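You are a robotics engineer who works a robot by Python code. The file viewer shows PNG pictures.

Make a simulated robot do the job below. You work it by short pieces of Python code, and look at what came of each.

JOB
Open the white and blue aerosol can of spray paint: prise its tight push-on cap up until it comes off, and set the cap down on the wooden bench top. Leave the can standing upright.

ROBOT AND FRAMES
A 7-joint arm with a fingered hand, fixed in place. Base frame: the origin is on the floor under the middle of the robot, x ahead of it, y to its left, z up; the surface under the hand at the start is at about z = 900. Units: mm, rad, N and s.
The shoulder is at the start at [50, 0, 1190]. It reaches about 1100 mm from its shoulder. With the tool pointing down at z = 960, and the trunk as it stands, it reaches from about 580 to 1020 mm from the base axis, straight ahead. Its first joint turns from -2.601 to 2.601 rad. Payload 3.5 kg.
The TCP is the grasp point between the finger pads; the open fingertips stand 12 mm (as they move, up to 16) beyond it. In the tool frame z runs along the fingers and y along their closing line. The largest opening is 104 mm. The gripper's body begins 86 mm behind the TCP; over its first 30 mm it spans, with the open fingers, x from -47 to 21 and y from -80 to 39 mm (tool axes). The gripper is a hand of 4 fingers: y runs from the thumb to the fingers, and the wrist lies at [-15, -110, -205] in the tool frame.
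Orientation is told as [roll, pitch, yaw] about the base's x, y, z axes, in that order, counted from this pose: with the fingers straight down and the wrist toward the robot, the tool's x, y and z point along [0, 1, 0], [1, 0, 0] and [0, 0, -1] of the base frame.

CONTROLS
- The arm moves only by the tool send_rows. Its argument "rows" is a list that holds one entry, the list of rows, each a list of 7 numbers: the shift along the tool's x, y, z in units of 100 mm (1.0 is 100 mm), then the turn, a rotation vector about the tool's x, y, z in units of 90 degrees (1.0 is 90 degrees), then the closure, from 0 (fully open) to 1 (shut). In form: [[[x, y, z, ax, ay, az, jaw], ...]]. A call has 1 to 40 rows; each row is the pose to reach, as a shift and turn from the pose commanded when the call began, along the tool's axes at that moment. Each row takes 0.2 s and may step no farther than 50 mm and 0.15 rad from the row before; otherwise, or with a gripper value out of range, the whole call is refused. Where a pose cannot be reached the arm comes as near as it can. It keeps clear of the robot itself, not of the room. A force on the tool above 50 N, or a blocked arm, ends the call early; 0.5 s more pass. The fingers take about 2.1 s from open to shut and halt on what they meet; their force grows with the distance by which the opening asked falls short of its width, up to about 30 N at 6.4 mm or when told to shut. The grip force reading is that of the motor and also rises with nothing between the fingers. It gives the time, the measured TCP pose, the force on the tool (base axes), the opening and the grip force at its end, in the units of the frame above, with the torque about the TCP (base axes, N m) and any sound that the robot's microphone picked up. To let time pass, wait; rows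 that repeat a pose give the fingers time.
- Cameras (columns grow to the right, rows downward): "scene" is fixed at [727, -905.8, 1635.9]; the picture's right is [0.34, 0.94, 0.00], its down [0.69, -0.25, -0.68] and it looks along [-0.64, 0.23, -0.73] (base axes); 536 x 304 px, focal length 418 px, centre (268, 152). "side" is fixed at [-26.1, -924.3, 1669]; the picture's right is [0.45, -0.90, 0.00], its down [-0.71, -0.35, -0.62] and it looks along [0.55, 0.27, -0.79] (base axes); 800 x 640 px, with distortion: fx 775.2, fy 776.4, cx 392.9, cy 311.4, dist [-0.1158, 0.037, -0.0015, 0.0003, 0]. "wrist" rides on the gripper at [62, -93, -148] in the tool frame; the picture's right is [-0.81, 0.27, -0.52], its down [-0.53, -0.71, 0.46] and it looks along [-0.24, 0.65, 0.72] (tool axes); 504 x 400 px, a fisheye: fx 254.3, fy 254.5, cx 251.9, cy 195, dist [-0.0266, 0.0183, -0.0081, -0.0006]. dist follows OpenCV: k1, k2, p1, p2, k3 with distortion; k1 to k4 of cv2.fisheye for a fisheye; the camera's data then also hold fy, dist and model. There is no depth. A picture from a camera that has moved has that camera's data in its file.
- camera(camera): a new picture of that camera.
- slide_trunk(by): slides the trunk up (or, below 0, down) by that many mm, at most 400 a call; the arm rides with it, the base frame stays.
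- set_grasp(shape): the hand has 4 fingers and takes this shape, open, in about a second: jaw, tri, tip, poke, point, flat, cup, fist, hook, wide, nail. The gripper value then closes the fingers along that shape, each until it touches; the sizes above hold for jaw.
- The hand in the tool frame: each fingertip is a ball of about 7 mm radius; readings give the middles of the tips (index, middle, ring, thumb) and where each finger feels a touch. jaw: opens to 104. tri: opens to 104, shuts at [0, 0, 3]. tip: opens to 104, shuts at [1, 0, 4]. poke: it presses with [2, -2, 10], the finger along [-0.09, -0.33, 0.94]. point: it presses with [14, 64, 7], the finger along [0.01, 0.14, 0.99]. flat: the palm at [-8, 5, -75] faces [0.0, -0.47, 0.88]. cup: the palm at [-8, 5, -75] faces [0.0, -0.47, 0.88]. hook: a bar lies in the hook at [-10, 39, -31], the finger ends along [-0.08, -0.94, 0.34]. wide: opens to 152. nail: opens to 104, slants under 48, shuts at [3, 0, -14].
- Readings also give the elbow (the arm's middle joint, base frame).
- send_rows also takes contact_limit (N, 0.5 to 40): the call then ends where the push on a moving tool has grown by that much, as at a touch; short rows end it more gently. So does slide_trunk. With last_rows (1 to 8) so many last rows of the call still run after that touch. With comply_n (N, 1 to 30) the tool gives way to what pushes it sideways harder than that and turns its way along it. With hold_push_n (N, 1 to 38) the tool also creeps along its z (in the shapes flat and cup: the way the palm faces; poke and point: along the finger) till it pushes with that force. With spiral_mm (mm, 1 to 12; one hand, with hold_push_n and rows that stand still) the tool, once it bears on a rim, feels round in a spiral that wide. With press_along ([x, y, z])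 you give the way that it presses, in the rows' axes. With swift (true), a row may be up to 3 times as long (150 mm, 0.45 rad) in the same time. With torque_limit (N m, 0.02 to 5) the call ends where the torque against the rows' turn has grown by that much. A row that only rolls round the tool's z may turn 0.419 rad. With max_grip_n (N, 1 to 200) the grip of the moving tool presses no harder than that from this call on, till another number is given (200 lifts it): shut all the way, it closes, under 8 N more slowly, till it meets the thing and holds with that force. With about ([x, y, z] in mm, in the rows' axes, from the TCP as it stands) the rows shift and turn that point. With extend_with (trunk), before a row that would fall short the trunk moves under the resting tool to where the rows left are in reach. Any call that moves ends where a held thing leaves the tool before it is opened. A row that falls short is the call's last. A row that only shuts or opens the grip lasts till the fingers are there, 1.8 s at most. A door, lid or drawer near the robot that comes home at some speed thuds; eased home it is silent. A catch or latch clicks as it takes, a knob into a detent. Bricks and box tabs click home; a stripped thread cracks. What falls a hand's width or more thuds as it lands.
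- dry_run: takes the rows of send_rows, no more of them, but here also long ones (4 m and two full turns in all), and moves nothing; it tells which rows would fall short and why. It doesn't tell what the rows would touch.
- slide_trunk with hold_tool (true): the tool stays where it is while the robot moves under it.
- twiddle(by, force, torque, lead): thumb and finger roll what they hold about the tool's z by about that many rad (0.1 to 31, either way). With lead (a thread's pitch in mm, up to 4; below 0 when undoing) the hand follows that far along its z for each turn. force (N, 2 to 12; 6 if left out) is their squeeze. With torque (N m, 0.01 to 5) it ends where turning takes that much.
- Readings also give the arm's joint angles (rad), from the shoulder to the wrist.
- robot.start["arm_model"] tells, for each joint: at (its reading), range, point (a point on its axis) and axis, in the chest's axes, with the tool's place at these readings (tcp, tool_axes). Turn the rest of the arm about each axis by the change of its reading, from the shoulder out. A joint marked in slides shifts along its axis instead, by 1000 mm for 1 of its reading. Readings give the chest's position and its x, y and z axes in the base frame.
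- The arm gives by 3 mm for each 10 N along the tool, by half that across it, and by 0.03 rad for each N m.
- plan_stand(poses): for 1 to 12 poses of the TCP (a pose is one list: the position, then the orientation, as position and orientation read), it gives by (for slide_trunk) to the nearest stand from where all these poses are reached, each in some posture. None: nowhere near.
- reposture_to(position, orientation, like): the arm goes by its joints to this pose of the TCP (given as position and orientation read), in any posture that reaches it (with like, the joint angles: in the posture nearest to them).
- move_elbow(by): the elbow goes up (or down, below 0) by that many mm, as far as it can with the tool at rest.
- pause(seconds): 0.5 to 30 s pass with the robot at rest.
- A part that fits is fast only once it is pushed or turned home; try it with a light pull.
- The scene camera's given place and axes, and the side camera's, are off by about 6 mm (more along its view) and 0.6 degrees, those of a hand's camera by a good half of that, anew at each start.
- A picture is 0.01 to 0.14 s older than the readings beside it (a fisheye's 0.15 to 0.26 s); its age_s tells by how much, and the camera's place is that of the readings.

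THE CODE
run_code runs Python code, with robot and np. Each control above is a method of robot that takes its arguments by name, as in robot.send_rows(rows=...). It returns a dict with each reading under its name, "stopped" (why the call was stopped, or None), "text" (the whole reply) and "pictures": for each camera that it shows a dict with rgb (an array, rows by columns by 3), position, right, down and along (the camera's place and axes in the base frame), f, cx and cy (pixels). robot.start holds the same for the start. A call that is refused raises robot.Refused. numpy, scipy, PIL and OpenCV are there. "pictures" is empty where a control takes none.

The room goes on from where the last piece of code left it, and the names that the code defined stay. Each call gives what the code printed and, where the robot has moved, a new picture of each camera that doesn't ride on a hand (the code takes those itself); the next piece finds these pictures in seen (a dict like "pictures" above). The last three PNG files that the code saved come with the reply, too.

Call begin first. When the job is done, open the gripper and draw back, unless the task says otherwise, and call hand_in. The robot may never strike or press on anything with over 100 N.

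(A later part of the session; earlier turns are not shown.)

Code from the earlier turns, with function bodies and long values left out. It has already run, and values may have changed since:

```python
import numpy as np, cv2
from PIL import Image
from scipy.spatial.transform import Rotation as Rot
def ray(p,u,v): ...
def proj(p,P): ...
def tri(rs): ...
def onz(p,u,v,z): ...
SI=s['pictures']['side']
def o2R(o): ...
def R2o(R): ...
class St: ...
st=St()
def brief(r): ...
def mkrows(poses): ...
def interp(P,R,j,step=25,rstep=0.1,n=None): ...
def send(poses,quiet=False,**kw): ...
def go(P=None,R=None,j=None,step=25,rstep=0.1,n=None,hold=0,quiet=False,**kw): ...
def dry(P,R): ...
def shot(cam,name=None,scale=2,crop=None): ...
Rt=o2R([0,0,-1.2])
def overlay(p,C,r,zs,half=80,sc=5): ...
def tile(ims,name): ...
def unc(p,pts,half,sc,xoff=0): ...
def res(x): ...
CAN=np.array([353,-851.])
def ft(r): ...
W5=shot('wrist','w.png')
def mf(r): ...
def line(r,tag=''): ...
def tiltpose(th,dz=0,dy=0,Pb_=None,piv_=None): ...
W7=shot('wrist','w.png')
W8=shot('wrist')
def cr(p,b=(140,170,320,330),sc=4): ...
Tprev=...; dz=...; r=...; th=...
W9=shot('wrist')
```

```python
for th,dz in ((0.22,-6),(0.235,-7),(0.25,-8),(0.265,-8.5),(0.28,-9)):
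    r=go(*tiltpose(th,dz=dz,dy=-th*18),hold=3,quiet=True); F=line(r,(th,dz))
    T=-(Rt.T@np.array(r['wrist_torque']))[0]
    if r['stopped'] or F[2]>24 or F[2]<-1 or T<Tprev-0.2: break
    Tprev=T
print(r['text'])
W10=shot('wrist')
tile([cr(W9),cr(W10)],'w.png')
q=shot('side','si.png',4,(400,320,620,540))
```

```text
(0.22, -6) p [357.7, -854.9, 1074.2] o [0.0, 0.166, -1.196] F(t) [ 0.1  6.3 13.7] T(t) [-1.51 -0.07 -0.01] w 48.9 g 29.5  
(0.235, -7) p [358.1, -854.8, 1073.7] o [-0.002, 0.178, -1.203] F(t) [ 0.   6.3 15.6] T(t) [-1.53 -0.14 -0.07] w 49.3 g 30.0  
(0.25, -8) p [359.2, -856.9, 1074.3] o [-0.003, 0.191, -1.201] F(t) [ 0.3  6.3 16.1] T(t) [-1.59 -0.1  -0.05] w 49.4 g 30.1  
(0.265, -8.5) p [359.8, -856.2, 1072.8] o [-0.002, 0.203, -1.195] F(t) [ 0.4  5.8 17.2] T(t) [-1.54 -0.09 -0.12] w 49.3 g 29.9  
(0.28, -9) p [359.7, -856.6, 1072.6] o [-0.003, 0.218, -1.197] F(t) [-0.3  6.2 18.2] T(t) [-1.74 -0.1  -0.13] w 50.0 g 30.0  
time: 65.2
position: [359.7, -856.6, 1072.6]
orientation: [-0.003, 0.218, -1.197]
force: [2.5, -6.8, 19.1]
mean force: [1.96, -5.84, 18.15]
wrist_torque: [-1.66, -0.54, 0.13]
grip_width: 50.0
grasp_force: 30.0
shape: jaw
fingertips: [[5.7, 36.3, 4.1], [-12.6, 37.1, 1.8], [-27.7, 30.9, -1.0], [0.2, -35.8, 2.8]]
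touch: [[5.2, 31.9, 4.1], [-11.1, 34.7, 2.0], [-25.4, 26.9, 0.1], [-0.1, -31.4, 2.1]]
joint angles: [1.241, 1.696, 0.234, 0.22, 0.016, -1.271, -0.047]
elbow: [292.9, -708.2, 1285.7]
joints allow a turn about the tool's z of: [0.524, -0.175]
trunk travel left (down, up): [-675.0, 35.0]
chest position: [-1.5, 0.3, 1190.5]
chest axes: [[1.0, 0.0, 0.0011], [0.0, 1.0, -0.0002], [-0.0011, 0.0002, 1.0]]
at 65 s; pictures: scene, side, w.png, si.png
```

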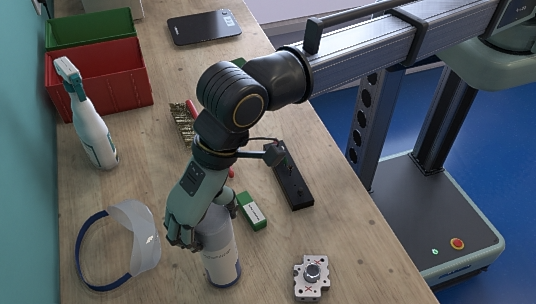

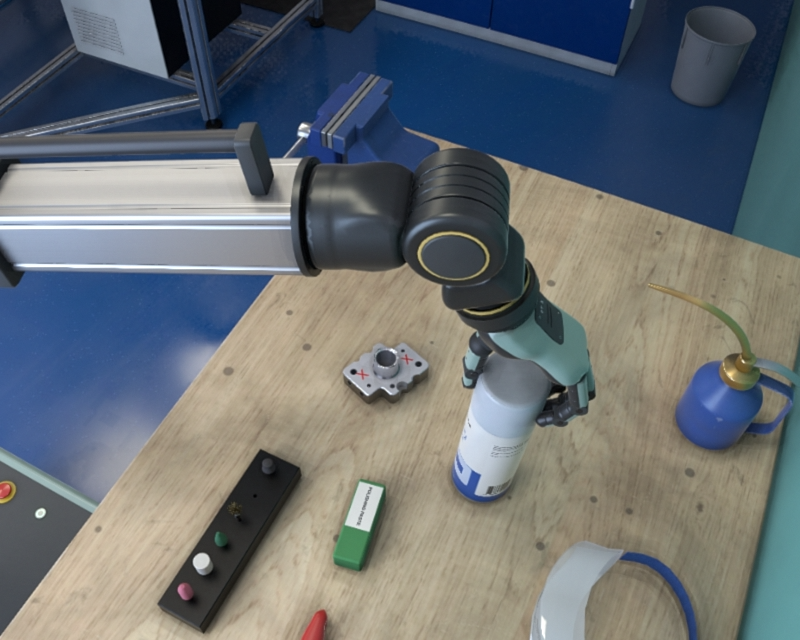

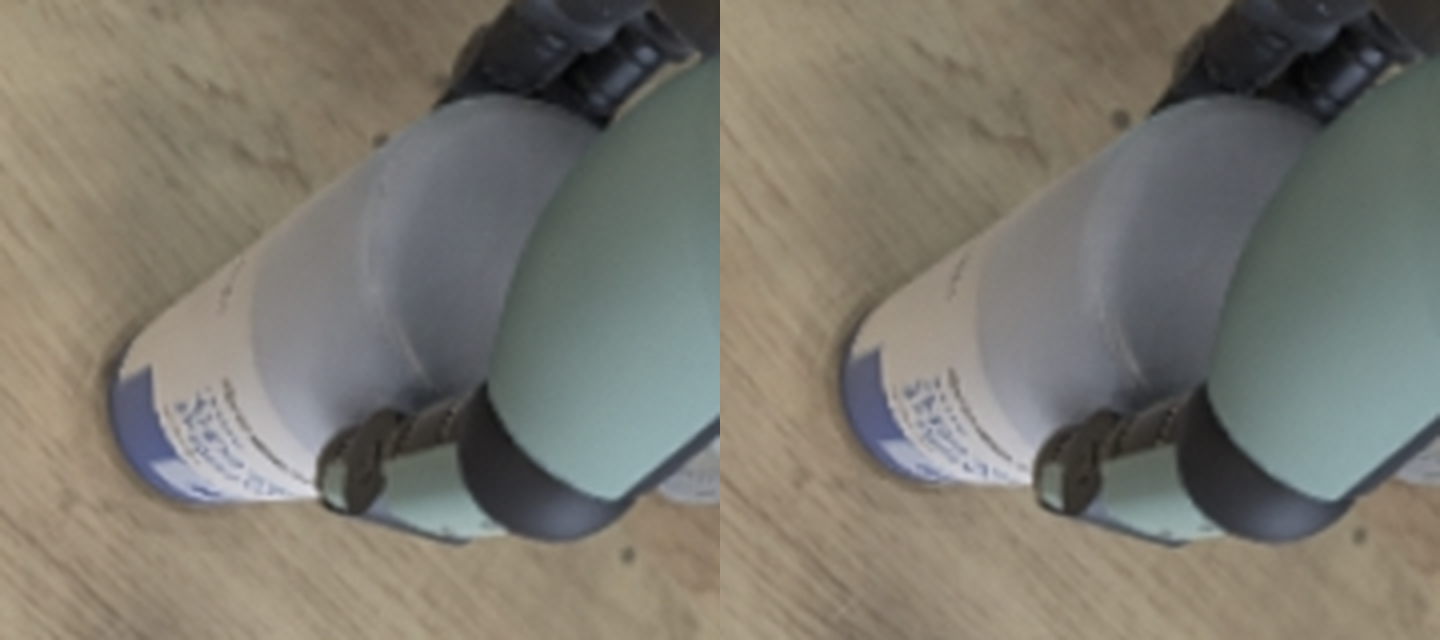

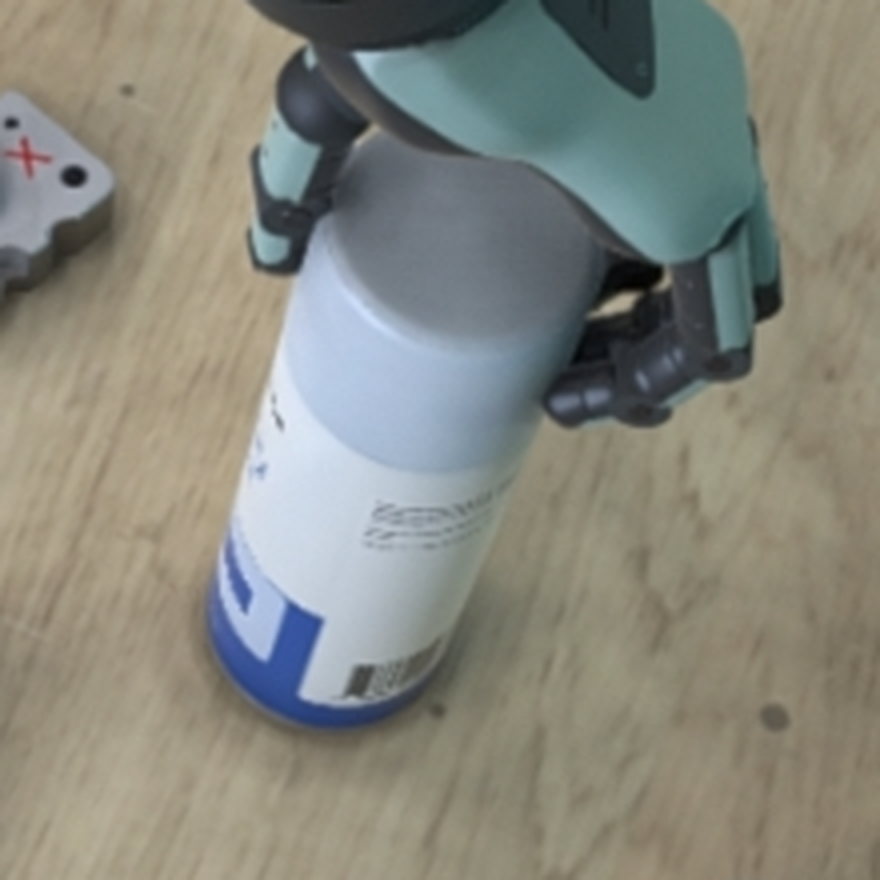

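```python
for th,dz,dy in ((0.24,-6,-4.5),(0.20,-4,-4),(0.16,-3,-3.5),(0.12,-2,-3),(0.09,-1,-2)):
    r=go(*tiltpose(th,dz=dz,dy=dy),hold=3,quiet=True); F=line(r,(th,dz))
for dz in (2,5,9):
    r=go(*tiltpose(0.09,dz=dz,dy=-2),hold=4,quiet=True); F=line(r,(th,dz))
W11=shot('wrist')
tile([cr(W5),cr(W11)],'w.png')
q=shot('side','si.png',4,(400,320,620,540))
```

```text
(0.24, -6) p [358.6, -855.9, 1072.2] o [-0.004, 0.194, -1.199] F(t) [ 0.7  5.  11.5] T(t) [-1.2  -0.09 -0.11] w 49.6 g 29.6  
(0.2, -4) p [358.4, -852.0, 1073.1] o [-0.001, 0.171, -1.197] F(t) [0.3 2.6 7.3] T(t) [-0.85 -0.07 -0.04] w 49.6 g 30.5  
(0.16, -3) p [357.4, -851.0, 1073.1] o [0.001, 0.143, -1.198] F(t) [0.4 1.1 4.8] T(t) [-0.44  0.02 -0.04] w 49.3 g 30.1  
(0.12, -2) p [355.5, -848.5, 1073.1] o [-0.003, 0.119, -1.201] F(t) [ 0.9 -0.   2.6] T(t) [-0.17  0.01  0.02] w 49.6 g 29.8  
(0.09, -1) p [355.2, -848.2, 1073.0] o [0.0, 0.098, -1.199] F(t) [ 0.7 -1.5  1.7] T(t) [0.14 0.01 0.03] w 49.6 g 30.3  
(0.09, 2) p [356.6, -850.4, 1072.6] o [-0.001, 0.093, -1.199] F(t) [ 0.2 -0.1 -3.7] T(t) [-0.03 -0.01  0.03] w 49.6 g 30.0  
(0.09, 5) p [357.2, -848.3, 1075.8] o [-0.001, 0.093, -1.199] F(t) [-0.2  0.2 -4.2] T(t) [-0.01 -0.03 -0.01] w 49.6 g 29.7  
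(0.09, 9) p [356.3, -850.2, 1079.9] o [-0.001, 0.093, -1.199] F(t) [-0.1 -0.2 -3.8] T(t) [-0.02  0.05  0.  ] w 49.6 g 29.7
at 73 s; pictures: scene, side, w.png, si.png
```

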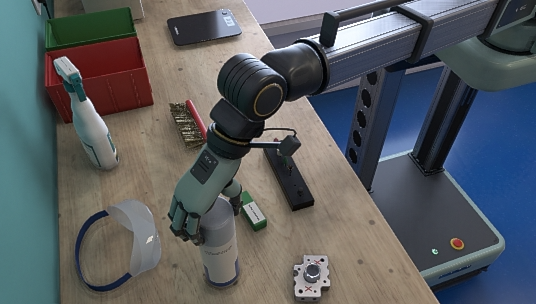

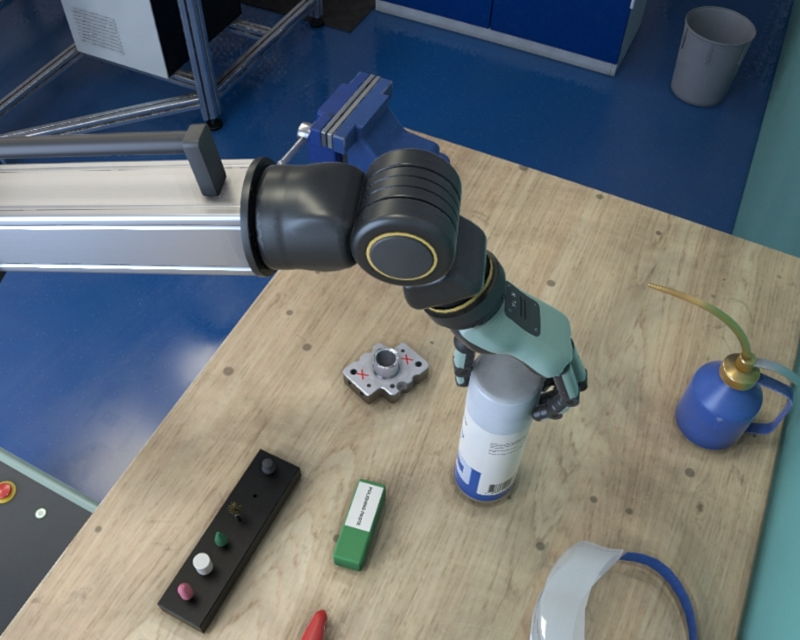

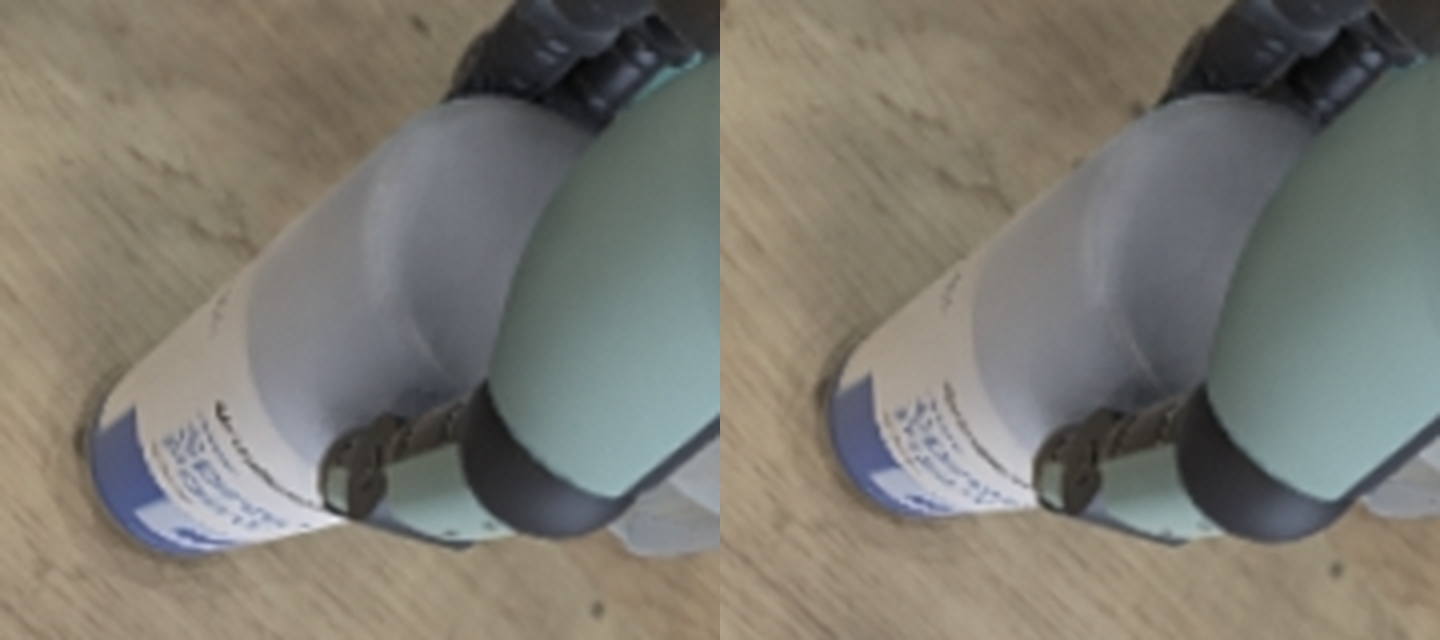

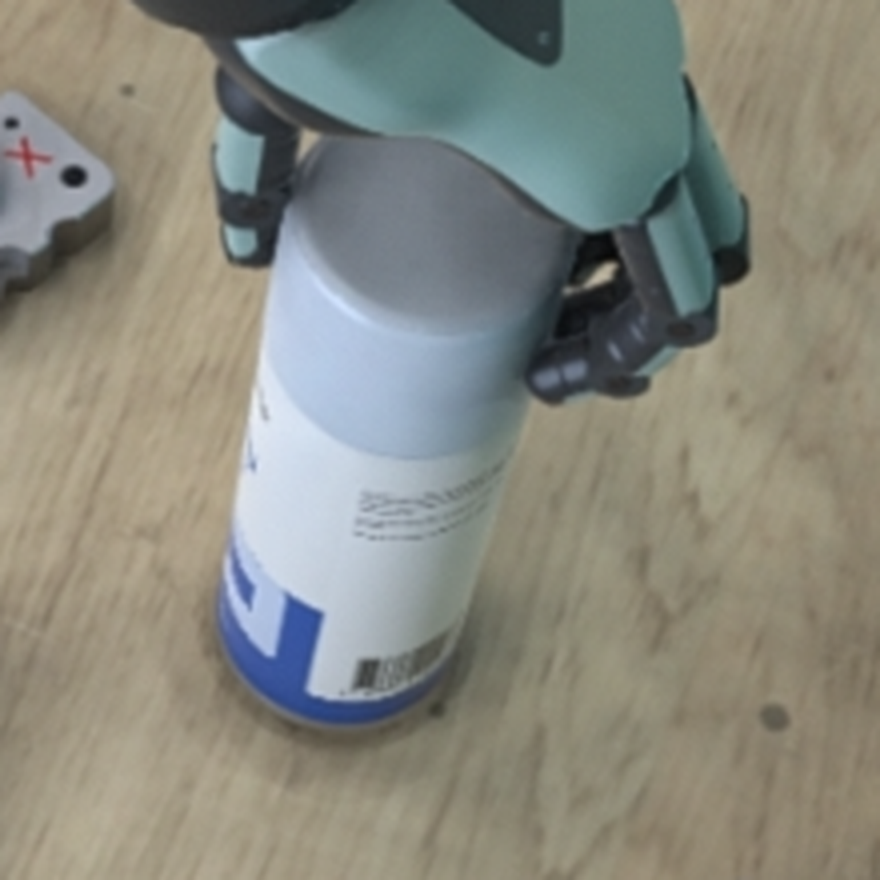

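```python
for dz in (5,2.5,1,0):
    r=go(*tiltpose(0.09,dz=dz,dy=-1.5),hold=3,quiet=True); F=line(r,dz)
    if F[2]>-0.5: break
r=go(j=0.42,hold=4,quiet=True);line(r)
r=go(j=0.33,hold=3,quiet=True);line(r)
r=go(j=0.0,hold=3,quiet=True);line(r)
go(st.p+[0,0,70],Rt,step=12)
Rv=o2R([0,0,-0.7])
dry([560,-640,1200],Rv)
```

```text
5 p [357.1, -850.7, 1075.7] o [-0.001, 0.093, -1.199] F(t) [ 0.3  0.  -4.1] T(t) [ 0.01  0.01 -0.01] w 49.6 g 29.6  
2.5 p [356.0, -851.7, 1072.3] o [-0.001, 0.093, -1.199] F(t) [-0.  -0.1 -4.2] T(t) [-0.01 -0.   -0.02] w 49.6 g 29.8  
1 p [356.6, -851.1, 1073.3] o [-0.001, 0.093, -1.199] F(t) [ 0.3 -0.3 -3. ] T(t) [-0.    0.01 -0.03] w 49.6 g 30.3  
0 p [356.2, -850.9, 1073.1] o [-0.001, 0.093, -1.199] F(t) [ 0.6 -0.4 -0.7] T(t) [-0.06  0.02 -0.03] w 49.6 g 30.6  
 p [355.5, -850.4, 1071.6] o [-0.001, 0.093, -1.199] F(t) [ 0.3 -0.3  0.4] T(t) [-0.02 -0.02  0.01] w 59.1 g 3.8  
 p [356.9, -851.1, 1071.2] o [-0.001, 0.093, -1.199] F(t) [ 0.  -0.1  0.1] T(t) [-0.01 -0.01 -0.01] w 69.0 g 0.0  
 p [356.9, -851.1, 1071.3] o [-0.001, 0.093, -1.199] F(t) [-0.  -0.1  0. ] T(t) [ 0.01 -0.02  0.  ] w 97.0 g 0.0  
time 88.8 | posit [357.5, -849.4, 1141.0] | orien [-0.004, 0.003, -1.2] | force [-0.2, 0.4, -0.5] | wrist [-0.02, 0.01, -0.01] | grip_ 97.0 | grasp 0.1 | stop None
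    joints allow a turn about the tool's z of: [1.222, -0.873]
every row is in reach
fingertips at the last pose, as now bent (base frame): [[610.0, -671.0, 1198.0], [599.0, -685.0, 1197.0], [589.0, -699.0, 1201.0], [516.0, -601.0, 1199.0]]
at 89 s; pictures: scene, side
```

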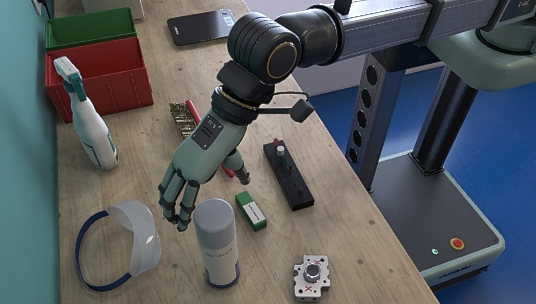

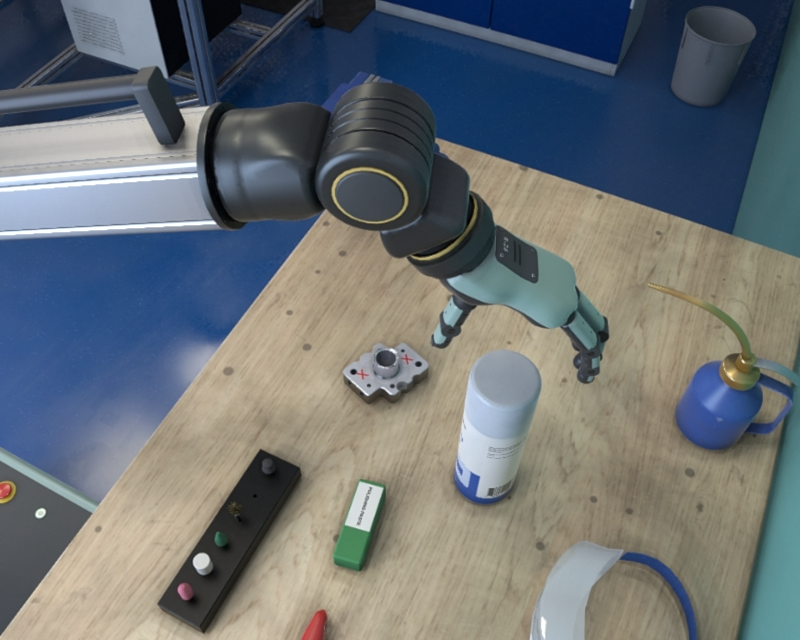

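```python
go([356,-850,1200],Rt)
go([560,-640,1200],Rv,step=35,hold=2)
V1=shot('wrist','v1.png')
go([600,-660,1100],Rv,step=25,hold=2)
V2=shot('wrist','v2.png')
```

```text
time 92.6 | posit [356.4, -847.1, 1202.5] | orien [-0.004, 0.003, -1.2] | force [1.0, -0.2, 0.2] | wrist [0.0, 0.02, 0.02] | grip_ 97.0 | grasp 0.0 | stop None
    joints allow a turn about the tool's z of: [1.047, -0.698]
time 95.9 | posit [559.4, -637.2, 1200.4] | orien [0.0, -0.001, -0.7] | force [-0.1, -0.9, 0.4] | wrist [0.03, -0.01, -0.01] | grip_ 97.0 | grasp 0.0 | stop None
    mean force: [-0.03, -0.15, 0.46]
    joints allow a turn about the tool's z of: [1.92, -1.047]
time 98.6 | posit [599.7, -661.3, 1101.5] | orien [0.0, -0.001, -0.7] | force [0.0, 0.2, 0.9] | wrist [0.01, 0.0, 0.01] | grip_ 97.0 | grasp 0.0 | stop None
    mean force: [0.56, -0.13, -0.67]
    joints allow a turn about the tool's z of: [1.745, -1.222]
at 99 s; pictures: scene, side, v1.png, v2.png
```

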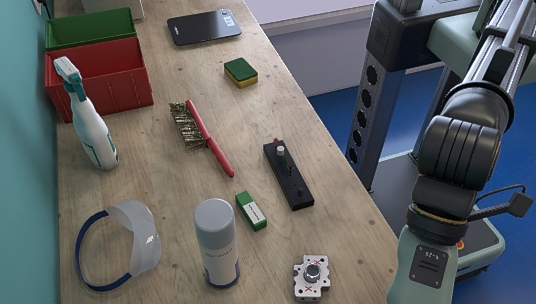

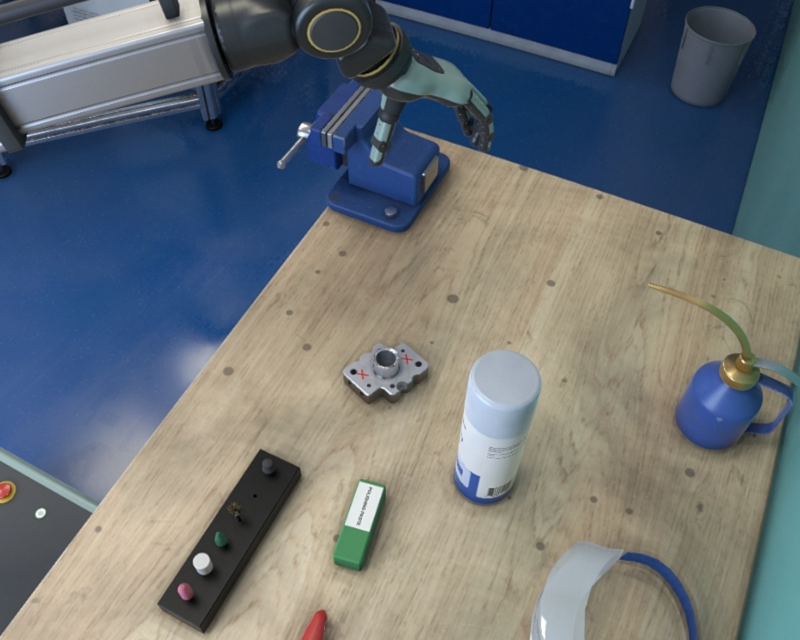

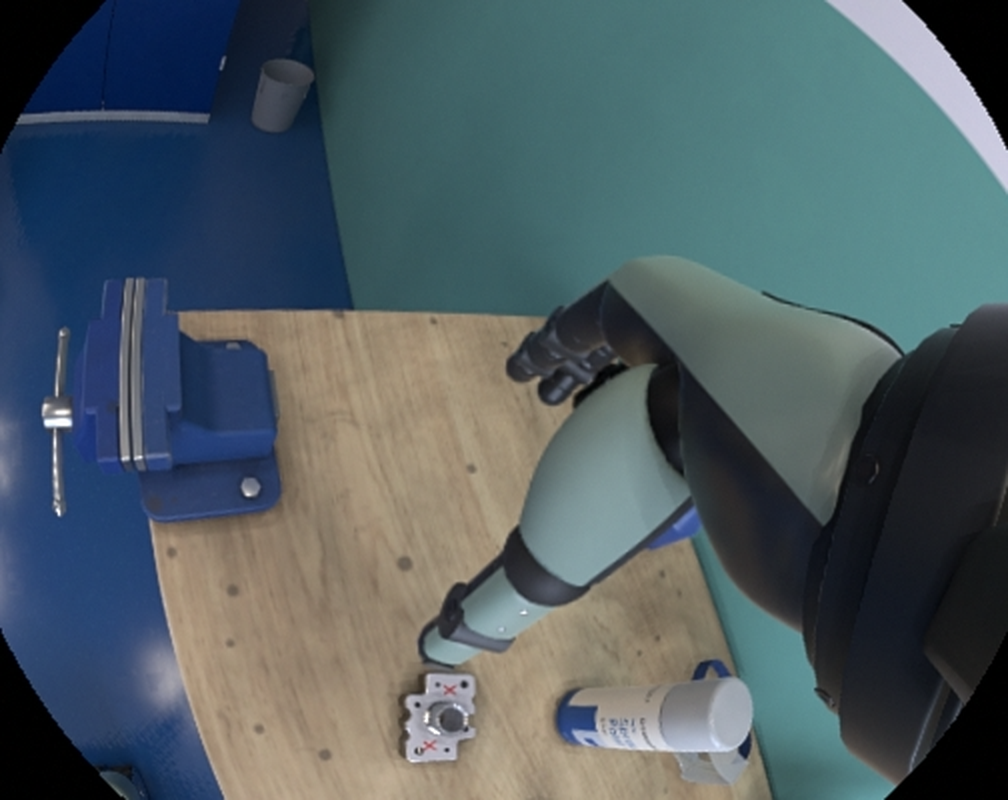

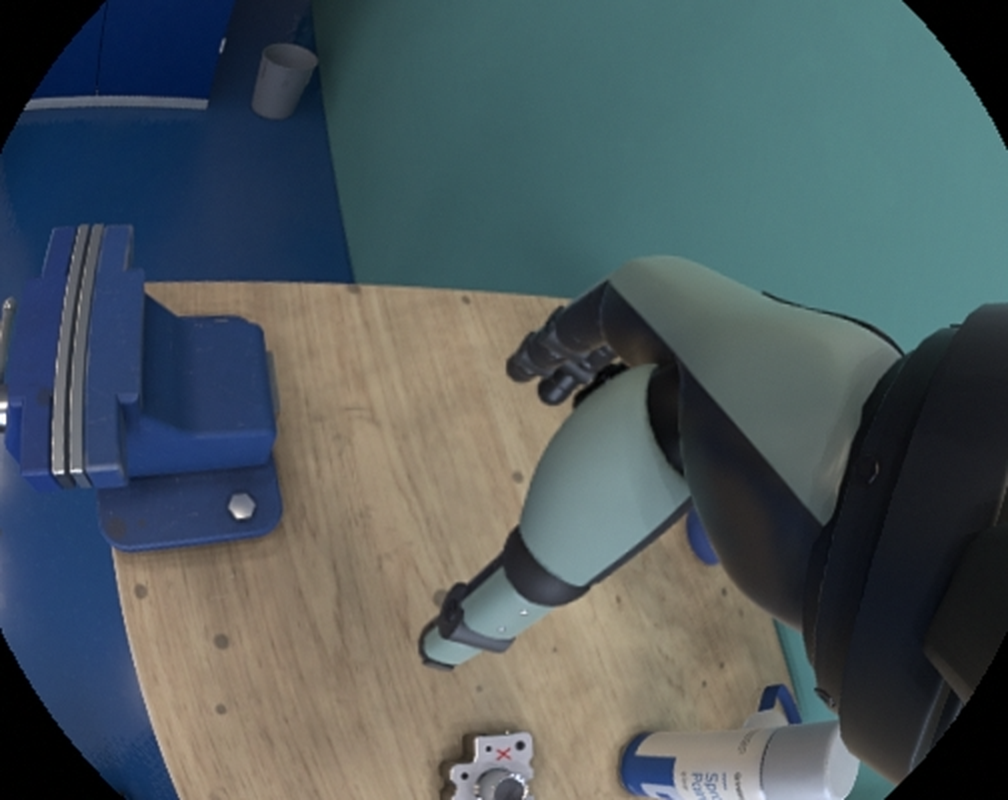

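```python
Rv2=o2R([0,0,0.2])
dry([610,-700,1060],Rv2)
go([610,-700,1060],Rv2,step=25,hold=2)
V3=shot('wrist')
def crop(p,b,sc,name=None):
    im=Image.fromarray(p['rgb']).crop(b).resize(((b[2]-b[0])*sc,(b[3]-b[1])*sc),Image.LANCZOS)
    if name: im.save(name)
    return im
crop(V3,(0,0,300,240),4,'v3.png')
crop(SI,(260,50,480,250),5,'si.png')
crop(V2,(0,100,180,300),5,'v2.png')
```

```text
every row is in reach
fingertips at the last pose, as now bent (base frame): [[667.0, -680.0, 1058.0], [671.0, -698.0, 1057.0], [676.0, -714.0, 1061.0], [553.0, -710.0, 1059.0]]
time 104.2 | posit [610.6, -700.5, 1061.6] | orien [-0.002, -0.004, 0.2] | force [0.0, 0.4, -0.8] | wrist [0.01, 0.02, -0.04] | grip_ 97.0 | grasp 0.1 | stop None
    mean force: [-0.01, -0.04, 0.02]
    joints allow a turn about the tool's z of: [2.443, 0.0]
at 105 s; pictures: scene, side, v3.png, si.png, v2.png
```

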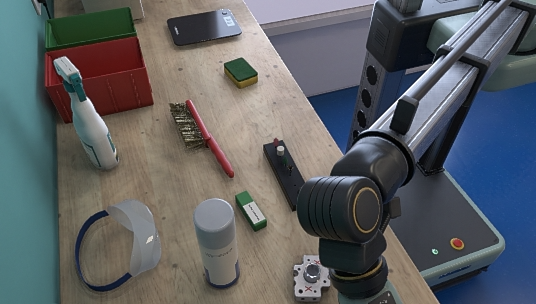

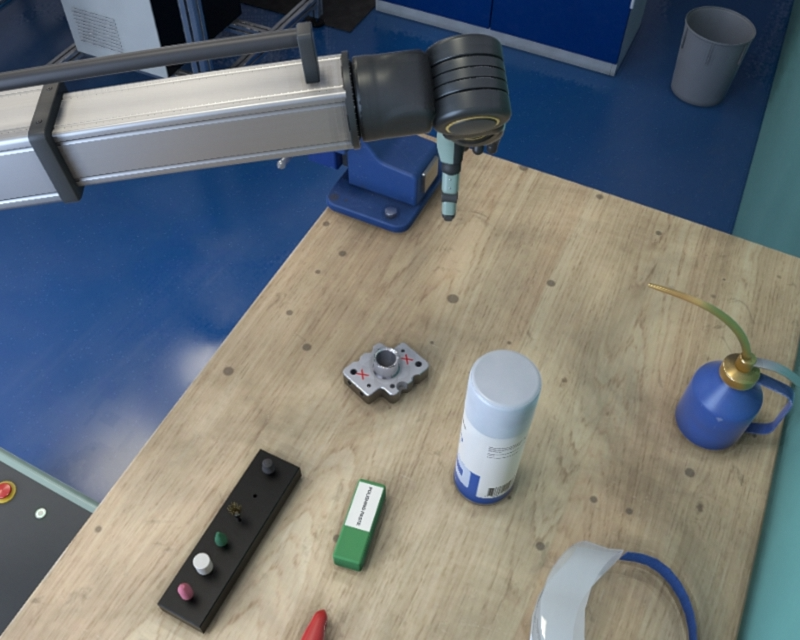

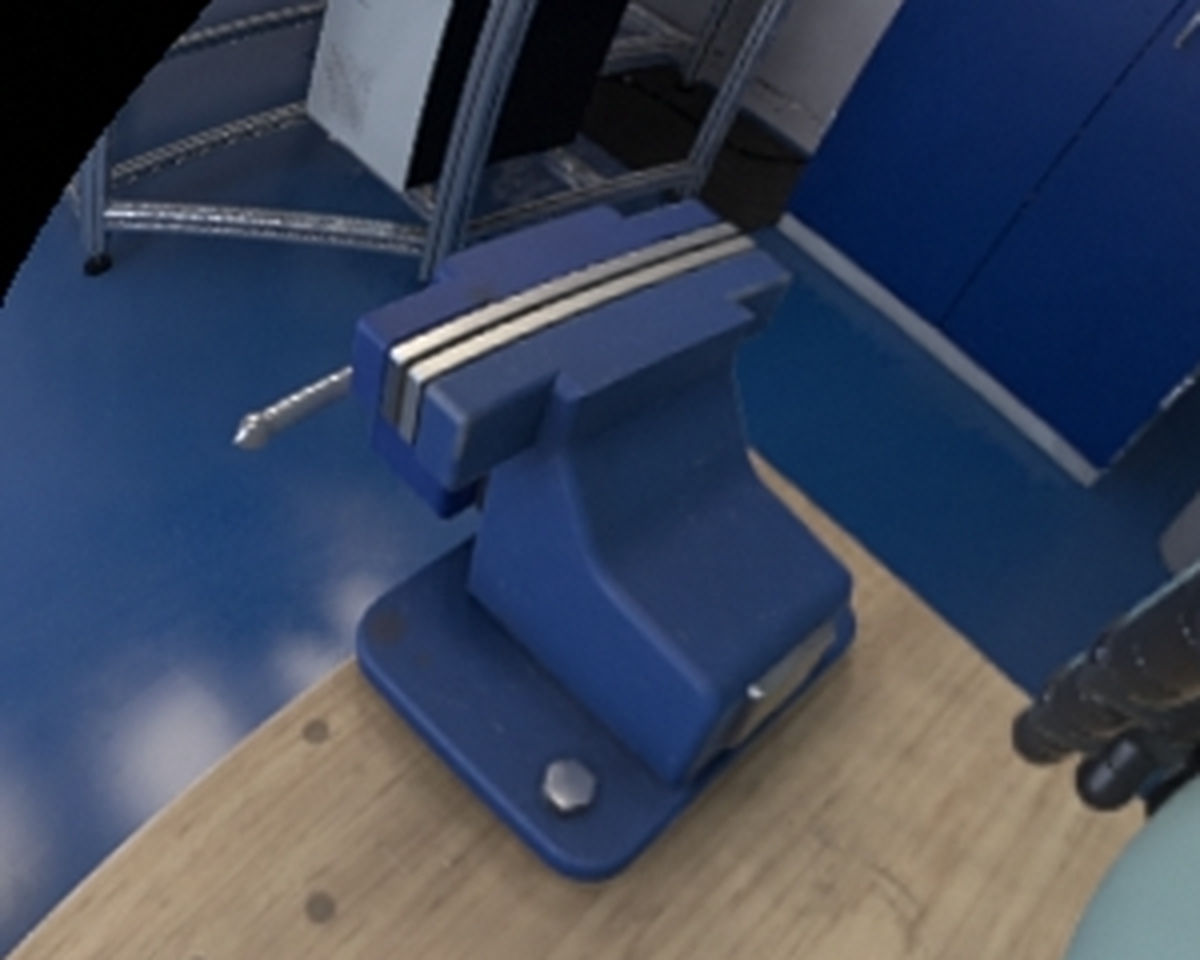

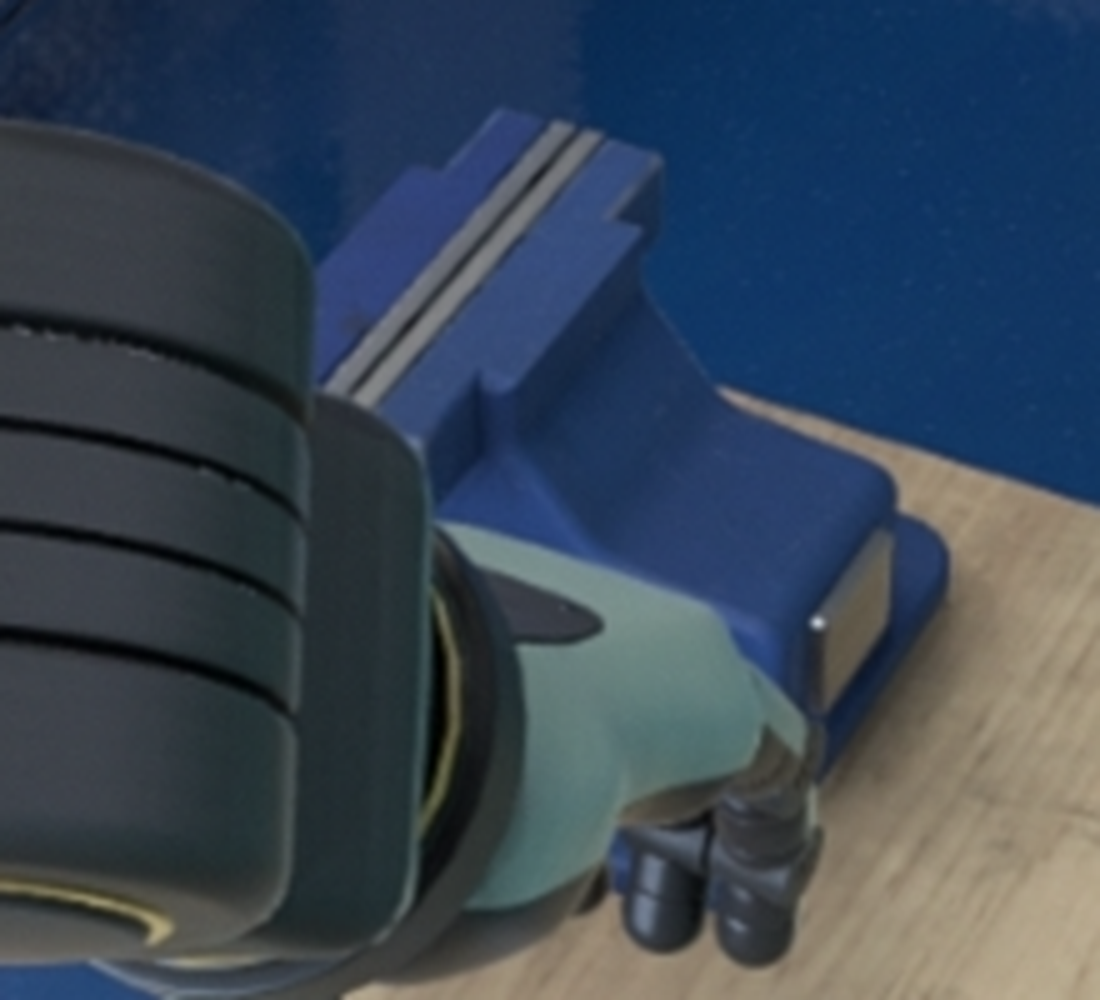

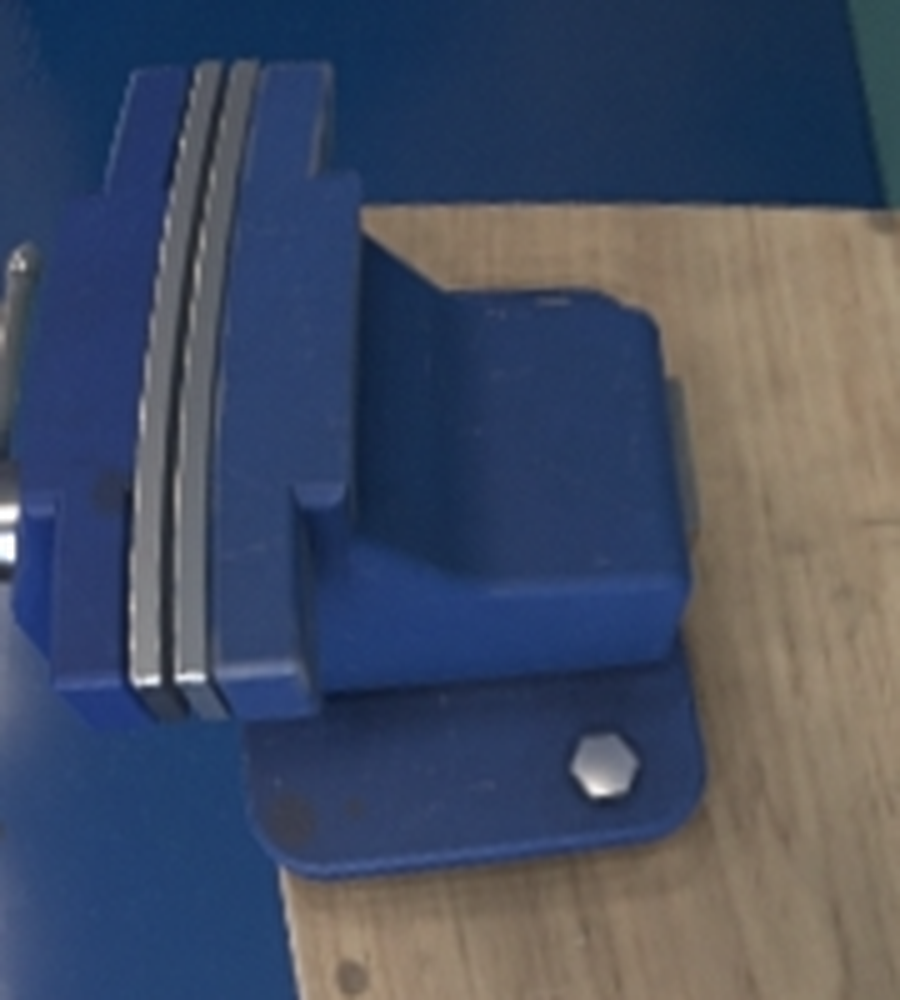

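```python
a3=lambda u,v: ray(V3,u/4-.4,v/4-.4)
a2=lambda u,v: ray(V2,u/5-.4,100+v/5-.4)
aS=lambda u,v: ray(SI,260+u/5-.4,50+v/5-.4)
a1=lambda u,v: ray(V1,u/2-.25,v/2-.25)
pts={'bolt':[a3(569,786),a2(605,766),aS(652,805),a1(250,487)],
'jaw near rear top':[a3(463,421),a2(298,665),aS(420,440),a1(167,452)],
'jaw far rear top':[a3(790,277),a2(330,65),aS(661,158),a1(166,280)],
'neck near top':[a3(575,400),a2(345,495),aS(510,392)],
'body rear near top':[a3(718,700),a2(682,578),aS(783,640)],
'body rear far top':[a3(847,575),a2(655,318),aS(890,480)],
'body rear near bottom':[a3(680,785),a2(675,655)],
'slide near top':[a3(757,691),aS(818,624)],
'knot':[a3(315,731),a2(350,975),a1(172,552)],
'jaw near rear bottom':[a3(452,490),a2(320,712)]}
for k,v in pts.items():
    X,e=tri(v);print(k,np.round(X,1),np.round(e,1))
for z in (900,914):
  print(z,[np.round(onz(V3,u/4-.4,v/4-.4,z),1) for u,v in ((372,690),(540,858),(585,882),(640,860),(850,648))])
  print(z,[np.round(onz(V2,u/5-.4,100+v/5-.4,z),1) for u,v in ((330,882),(640,842),(706,770))])
```

```text
bolt [ 651.3 -587.2  923.4] [3.2 0.8 3.5 1.7]
jaw near rear top [ 650.4 -520.1 1024.7] [2.1 1.4 2.9 1.8]
jaw far rear top [ 789.  -521.1 1025.3] [2.  1.1 3.2 0.8]
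neck near top [ 681.2 -530.5 1023.4] [1.5 2.  3. ]
body rear near top [ 682.5 -609.1  967.4] [2.  1.  2.1]
body rear far top [ 751.1 -608.8  972.9] [0.3 2.  2.2]
body rear near bottom [ 682.2 -613.8  916.1] [0.2 0.2]
slide near top [ 685.3 -617.5  976. ] [2. 2.]
knot [ 610.5 -508.1  895.7] [1.1 0.4 1.1]
jaw near rear bottom [ 649.7 -521.8  997.5] [0.2 0.2]
900 [array([ 633.6, -511.2,  900. ]), array([ 634.8, -595.8,  900. ]), array([ 639.7, -612. ,  900. ]), array([ 659.5, -620.1,  900. ]), array([ 795.4, -618.6,  900. ])]
900 [array([ 634.7, -507. ,  900. ]), array([ 635.4, -596.2,  900. ]), array([ 652.9, -619.3,  900. ])]
914 [array([ 627.9, -517.9,  914. ]), array([ 629. , -598.6,  914. ]), array([ 633.7, -614.1,  914. ]), array([ 652.6, -621.8,  914. ]), array([ 782.4, -620.4,  914. ])]
914 [array([ 632.1, -508.8,  914. ]), array([ 632.7, -594.4,  914. ]), array([ 649.6, -616.6,  914. ])]
at 105 s; pictures: none, as the robot has not moved
```

```python
Rt=o2R([0,0,-np.pi/2])
def Rtilt(th): return Rt@Rot.from_rotvec([th,0,0]).as_matrix()
for th in (0.15,0.3,0.4):
    for x in (700,710):
        r=robot.plan_stand(poses=[[x,-652,1066,*map(float,R2o(Rtilt(th)))]]); print(th,x,r['text'])
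go([560,-720,1180],o2R([0,0,-0.3]),step=30)
go([360,-851,1180],Rtilt(0.15),step=30,hold=2)
W12=shot('wrist')
tile([overlay(W12,CAN,32.3,[1098,1046.5,902])],'w.png')
```

```text
0.15 700 by: None
0.15 710 by: None
0.3 700 by: None
0.3 710 by: None
0.4 700 by: None
0.4 710 by: None
time 110.6 | posit [560.3, -716.7, 1180.7] | orien [0.004, 0.001, -0.302] | force [1.0, -0.6, 0.0] | wrist [0.0, -0.01, 0.02] | grip_ 97.0 | grasp 0.0 | stop None
    joints allow a turn about the tool's z of: [1.92, -0.349]
time 114.0 | posit [361.5, -849.3, 1181.4] | orien [0.001, 0.15, -1.572] | force [0.2, -1.2, -1.0] | wrist [0.04, -0.01, 0.01] | grip_ 97.0 | grasp 0.2 | stop None
    mean force: [-0.52, -0.06, -0.4]
    joints allow a turn about the tool's z of: [0.349, -0.873]
at 115 s; pictures: scene, side, w.png
```

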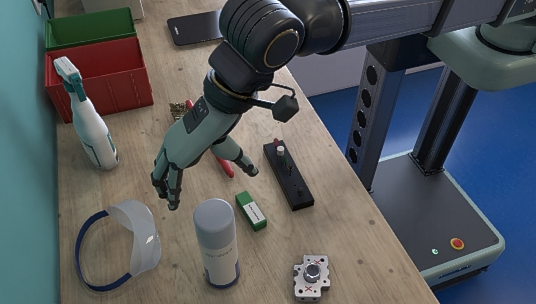

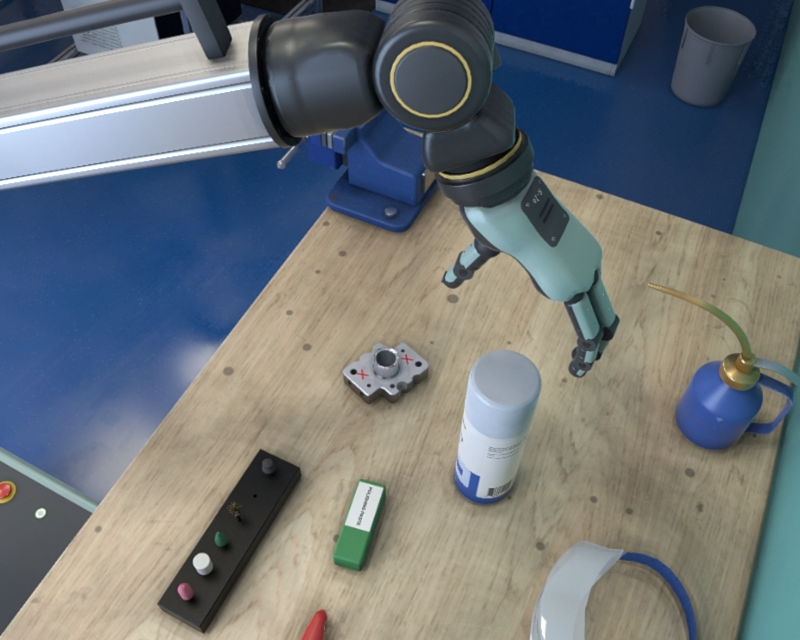

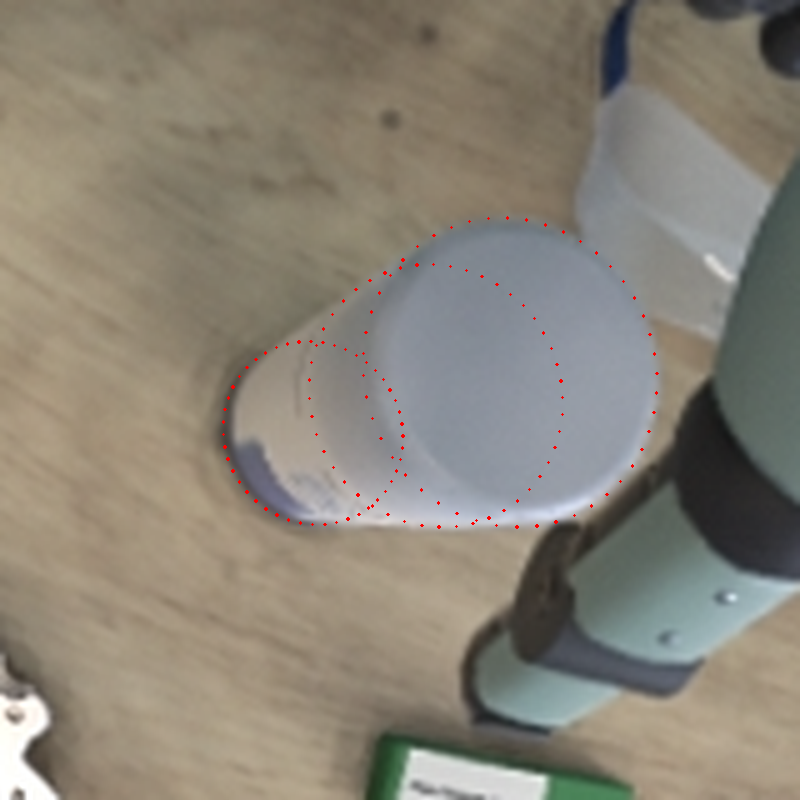

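```python
def dry1(P,R):
    r=robot.dry_run(rows=[mkrows(interp(P,R,st.j,n=4))]); return r['text'].split('\nfingertips')[0]
for yaw in (-1.57,-1.35):
  for th in (0,0.15,0.3):
    R=o2R([0,0,yaw])@Rot.from_rotvec([th,0,0]).as_matrix()
    print(yaw,th,dry1([700,-652,1066],R))
```

```text
-1.57 0 every row is in reach
-1.57 0.15 every row is in reach
-1.57 0.3 would fall short: row 4 (row 4: joint 3, 4 at its end (1 is at the shoulder); short by 34.0 mm and 0.017 rad; no clear posture reaches the last pose from here; it does with the tool turned by [-0.367, -0.349, -0.105] rad about the base axes; with extend_with the robot looks for a place from which the rows are in reach)
-1.35 0 every row is in reach
-1.35 0.15 every row is in reach
-1.35 0.3 would fall short: row 4 (row 4: joint 3, 4 at its end (1 is at the shoulder); short by 23.0 mm and 0.017 rad; no clear posture reaches the last pose from here; it does with the tool turned by [-0.279, -0.419, -0.105] rad about the base axes; with extend_with the robot looks for a place from which the rows are in reach)
at 119 s; pictures: scene, side
```

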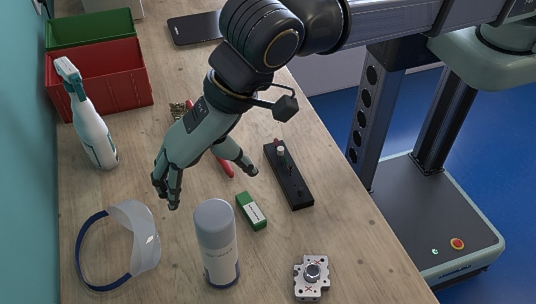

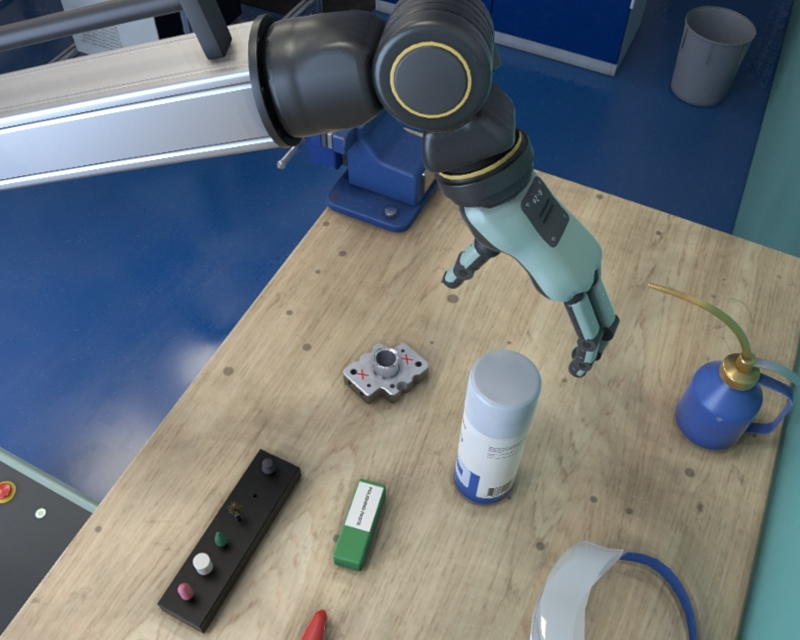

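```python
def RY(yaw,th=0): return o2R([0,0,yaw])@Rot.from_rotvec([th,0,0]).as_matrix()
for th in (-0.28,-0.5): print(th,dry1([590,-565,1072],RY(0,th)))
Rt=RY(-1.1); Rg=RY(-1.1,-0.28)
Pg=np.array([*CAN,1067.3])-Rg@np.array([-5.5,0.5,3.5])-np.array([0.8,1.0,0.8])
go([Pg[0],Pg[1],1150],Rg,hold=1)
r=go(Pg,Rg,step=8,contact_limit=4)
for j in (0.25,0.30,0.335):
    r=go(j=j,hold=2,max_grip_n=6);ft(r)
W13=shot('wrist','w.png')
q=shot('side','si.png',4,(400,320,620,540))
```

```text
-0.28 every row is in reach
-0.5 every row is in reach
time 123.3 | posit [358.6, -846.1, 1150.8] | orien [0.001, -0.281, -1.104] | force [-0.3, -0.6, -0.5] | wrist [0.01, -0.02, 0.02] | grip_ 97.0 | grasp 0.1 | stop None
    joints allow a turn about the tool's z of: [1.745, -1.222]
time 127.3 | posit [356.4, -846.8, 1070.8] | orien [0.0, -0.28, -1.107] | force [-0.7, 0.2, -0.6] | wrist [0.02, -0.04, -0.01] | grip_ 97.0 | grasp 0.1 | stop None
    joints allow a turn about the tool's z of: [1.92, -1.396]
time 129.3 | posit [356.4, -846.7, 1070.8] | orien [0.0, -0.28, -1.107] | force [0.1, -0.8, -0.1] | wrist [0.01, 0.0, -0.04] | grip_ 76.9 | grasp 0.0 | stop None
    mean force: [0.02, 0.14, 0.11]
    joints allow a turn about the tool's z of: [1.92, -1.396]
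    tips [[6.5, 45.7, 4.1], [-10.9, 46.1, 3.7], [-26.5, 47.2, 0.1], [-0.2, -47.1, 2.7]]
time 130.6 | posit [356.4, -846.7, 1070.8] | orien [0.0, -0.28, -1.107] | force [-0.3, 0.5, -0.6] | wrist [-0.02, -0.02, -0.01] | grip_ 73.5 | grasp 0.1 | stop None
    mean force: [0.06, -0.04, 0.04]
    joints allow a turn about the tool's z of: [1.92, -1.396]
    tips [[6.1, 43.1, 3.5], [-11.3, 42.9, 4.5], [-25.7, 43.7, 0.4], [0.0, -44.0, 3.1]]
time 131.6 | posit [356.4, -846.8, 1070.8] | orien [0.0, -0.28, -1.107] | force [-0.1, -0.3, -0.9] | wrist [0.01, 0.02, -0.01] | grip_ 69.6 | grasp 0.1 | stop None
    mean force: [0.06, -0.15, -0.03]
    touch: [-, [-9.5, 36.1, 1.4], -, -]
    joints allow a turn about the tool's z of: [1.92, -1.396]
    tips [[5.5, 40.9, 4.2], [-10.7, 42.4, 4.6], [-26.7, 41.9, 0.0], [0.1, -42.4, 3.1]]
at 132 s; pictures: scene, side, w.png, si.png
```

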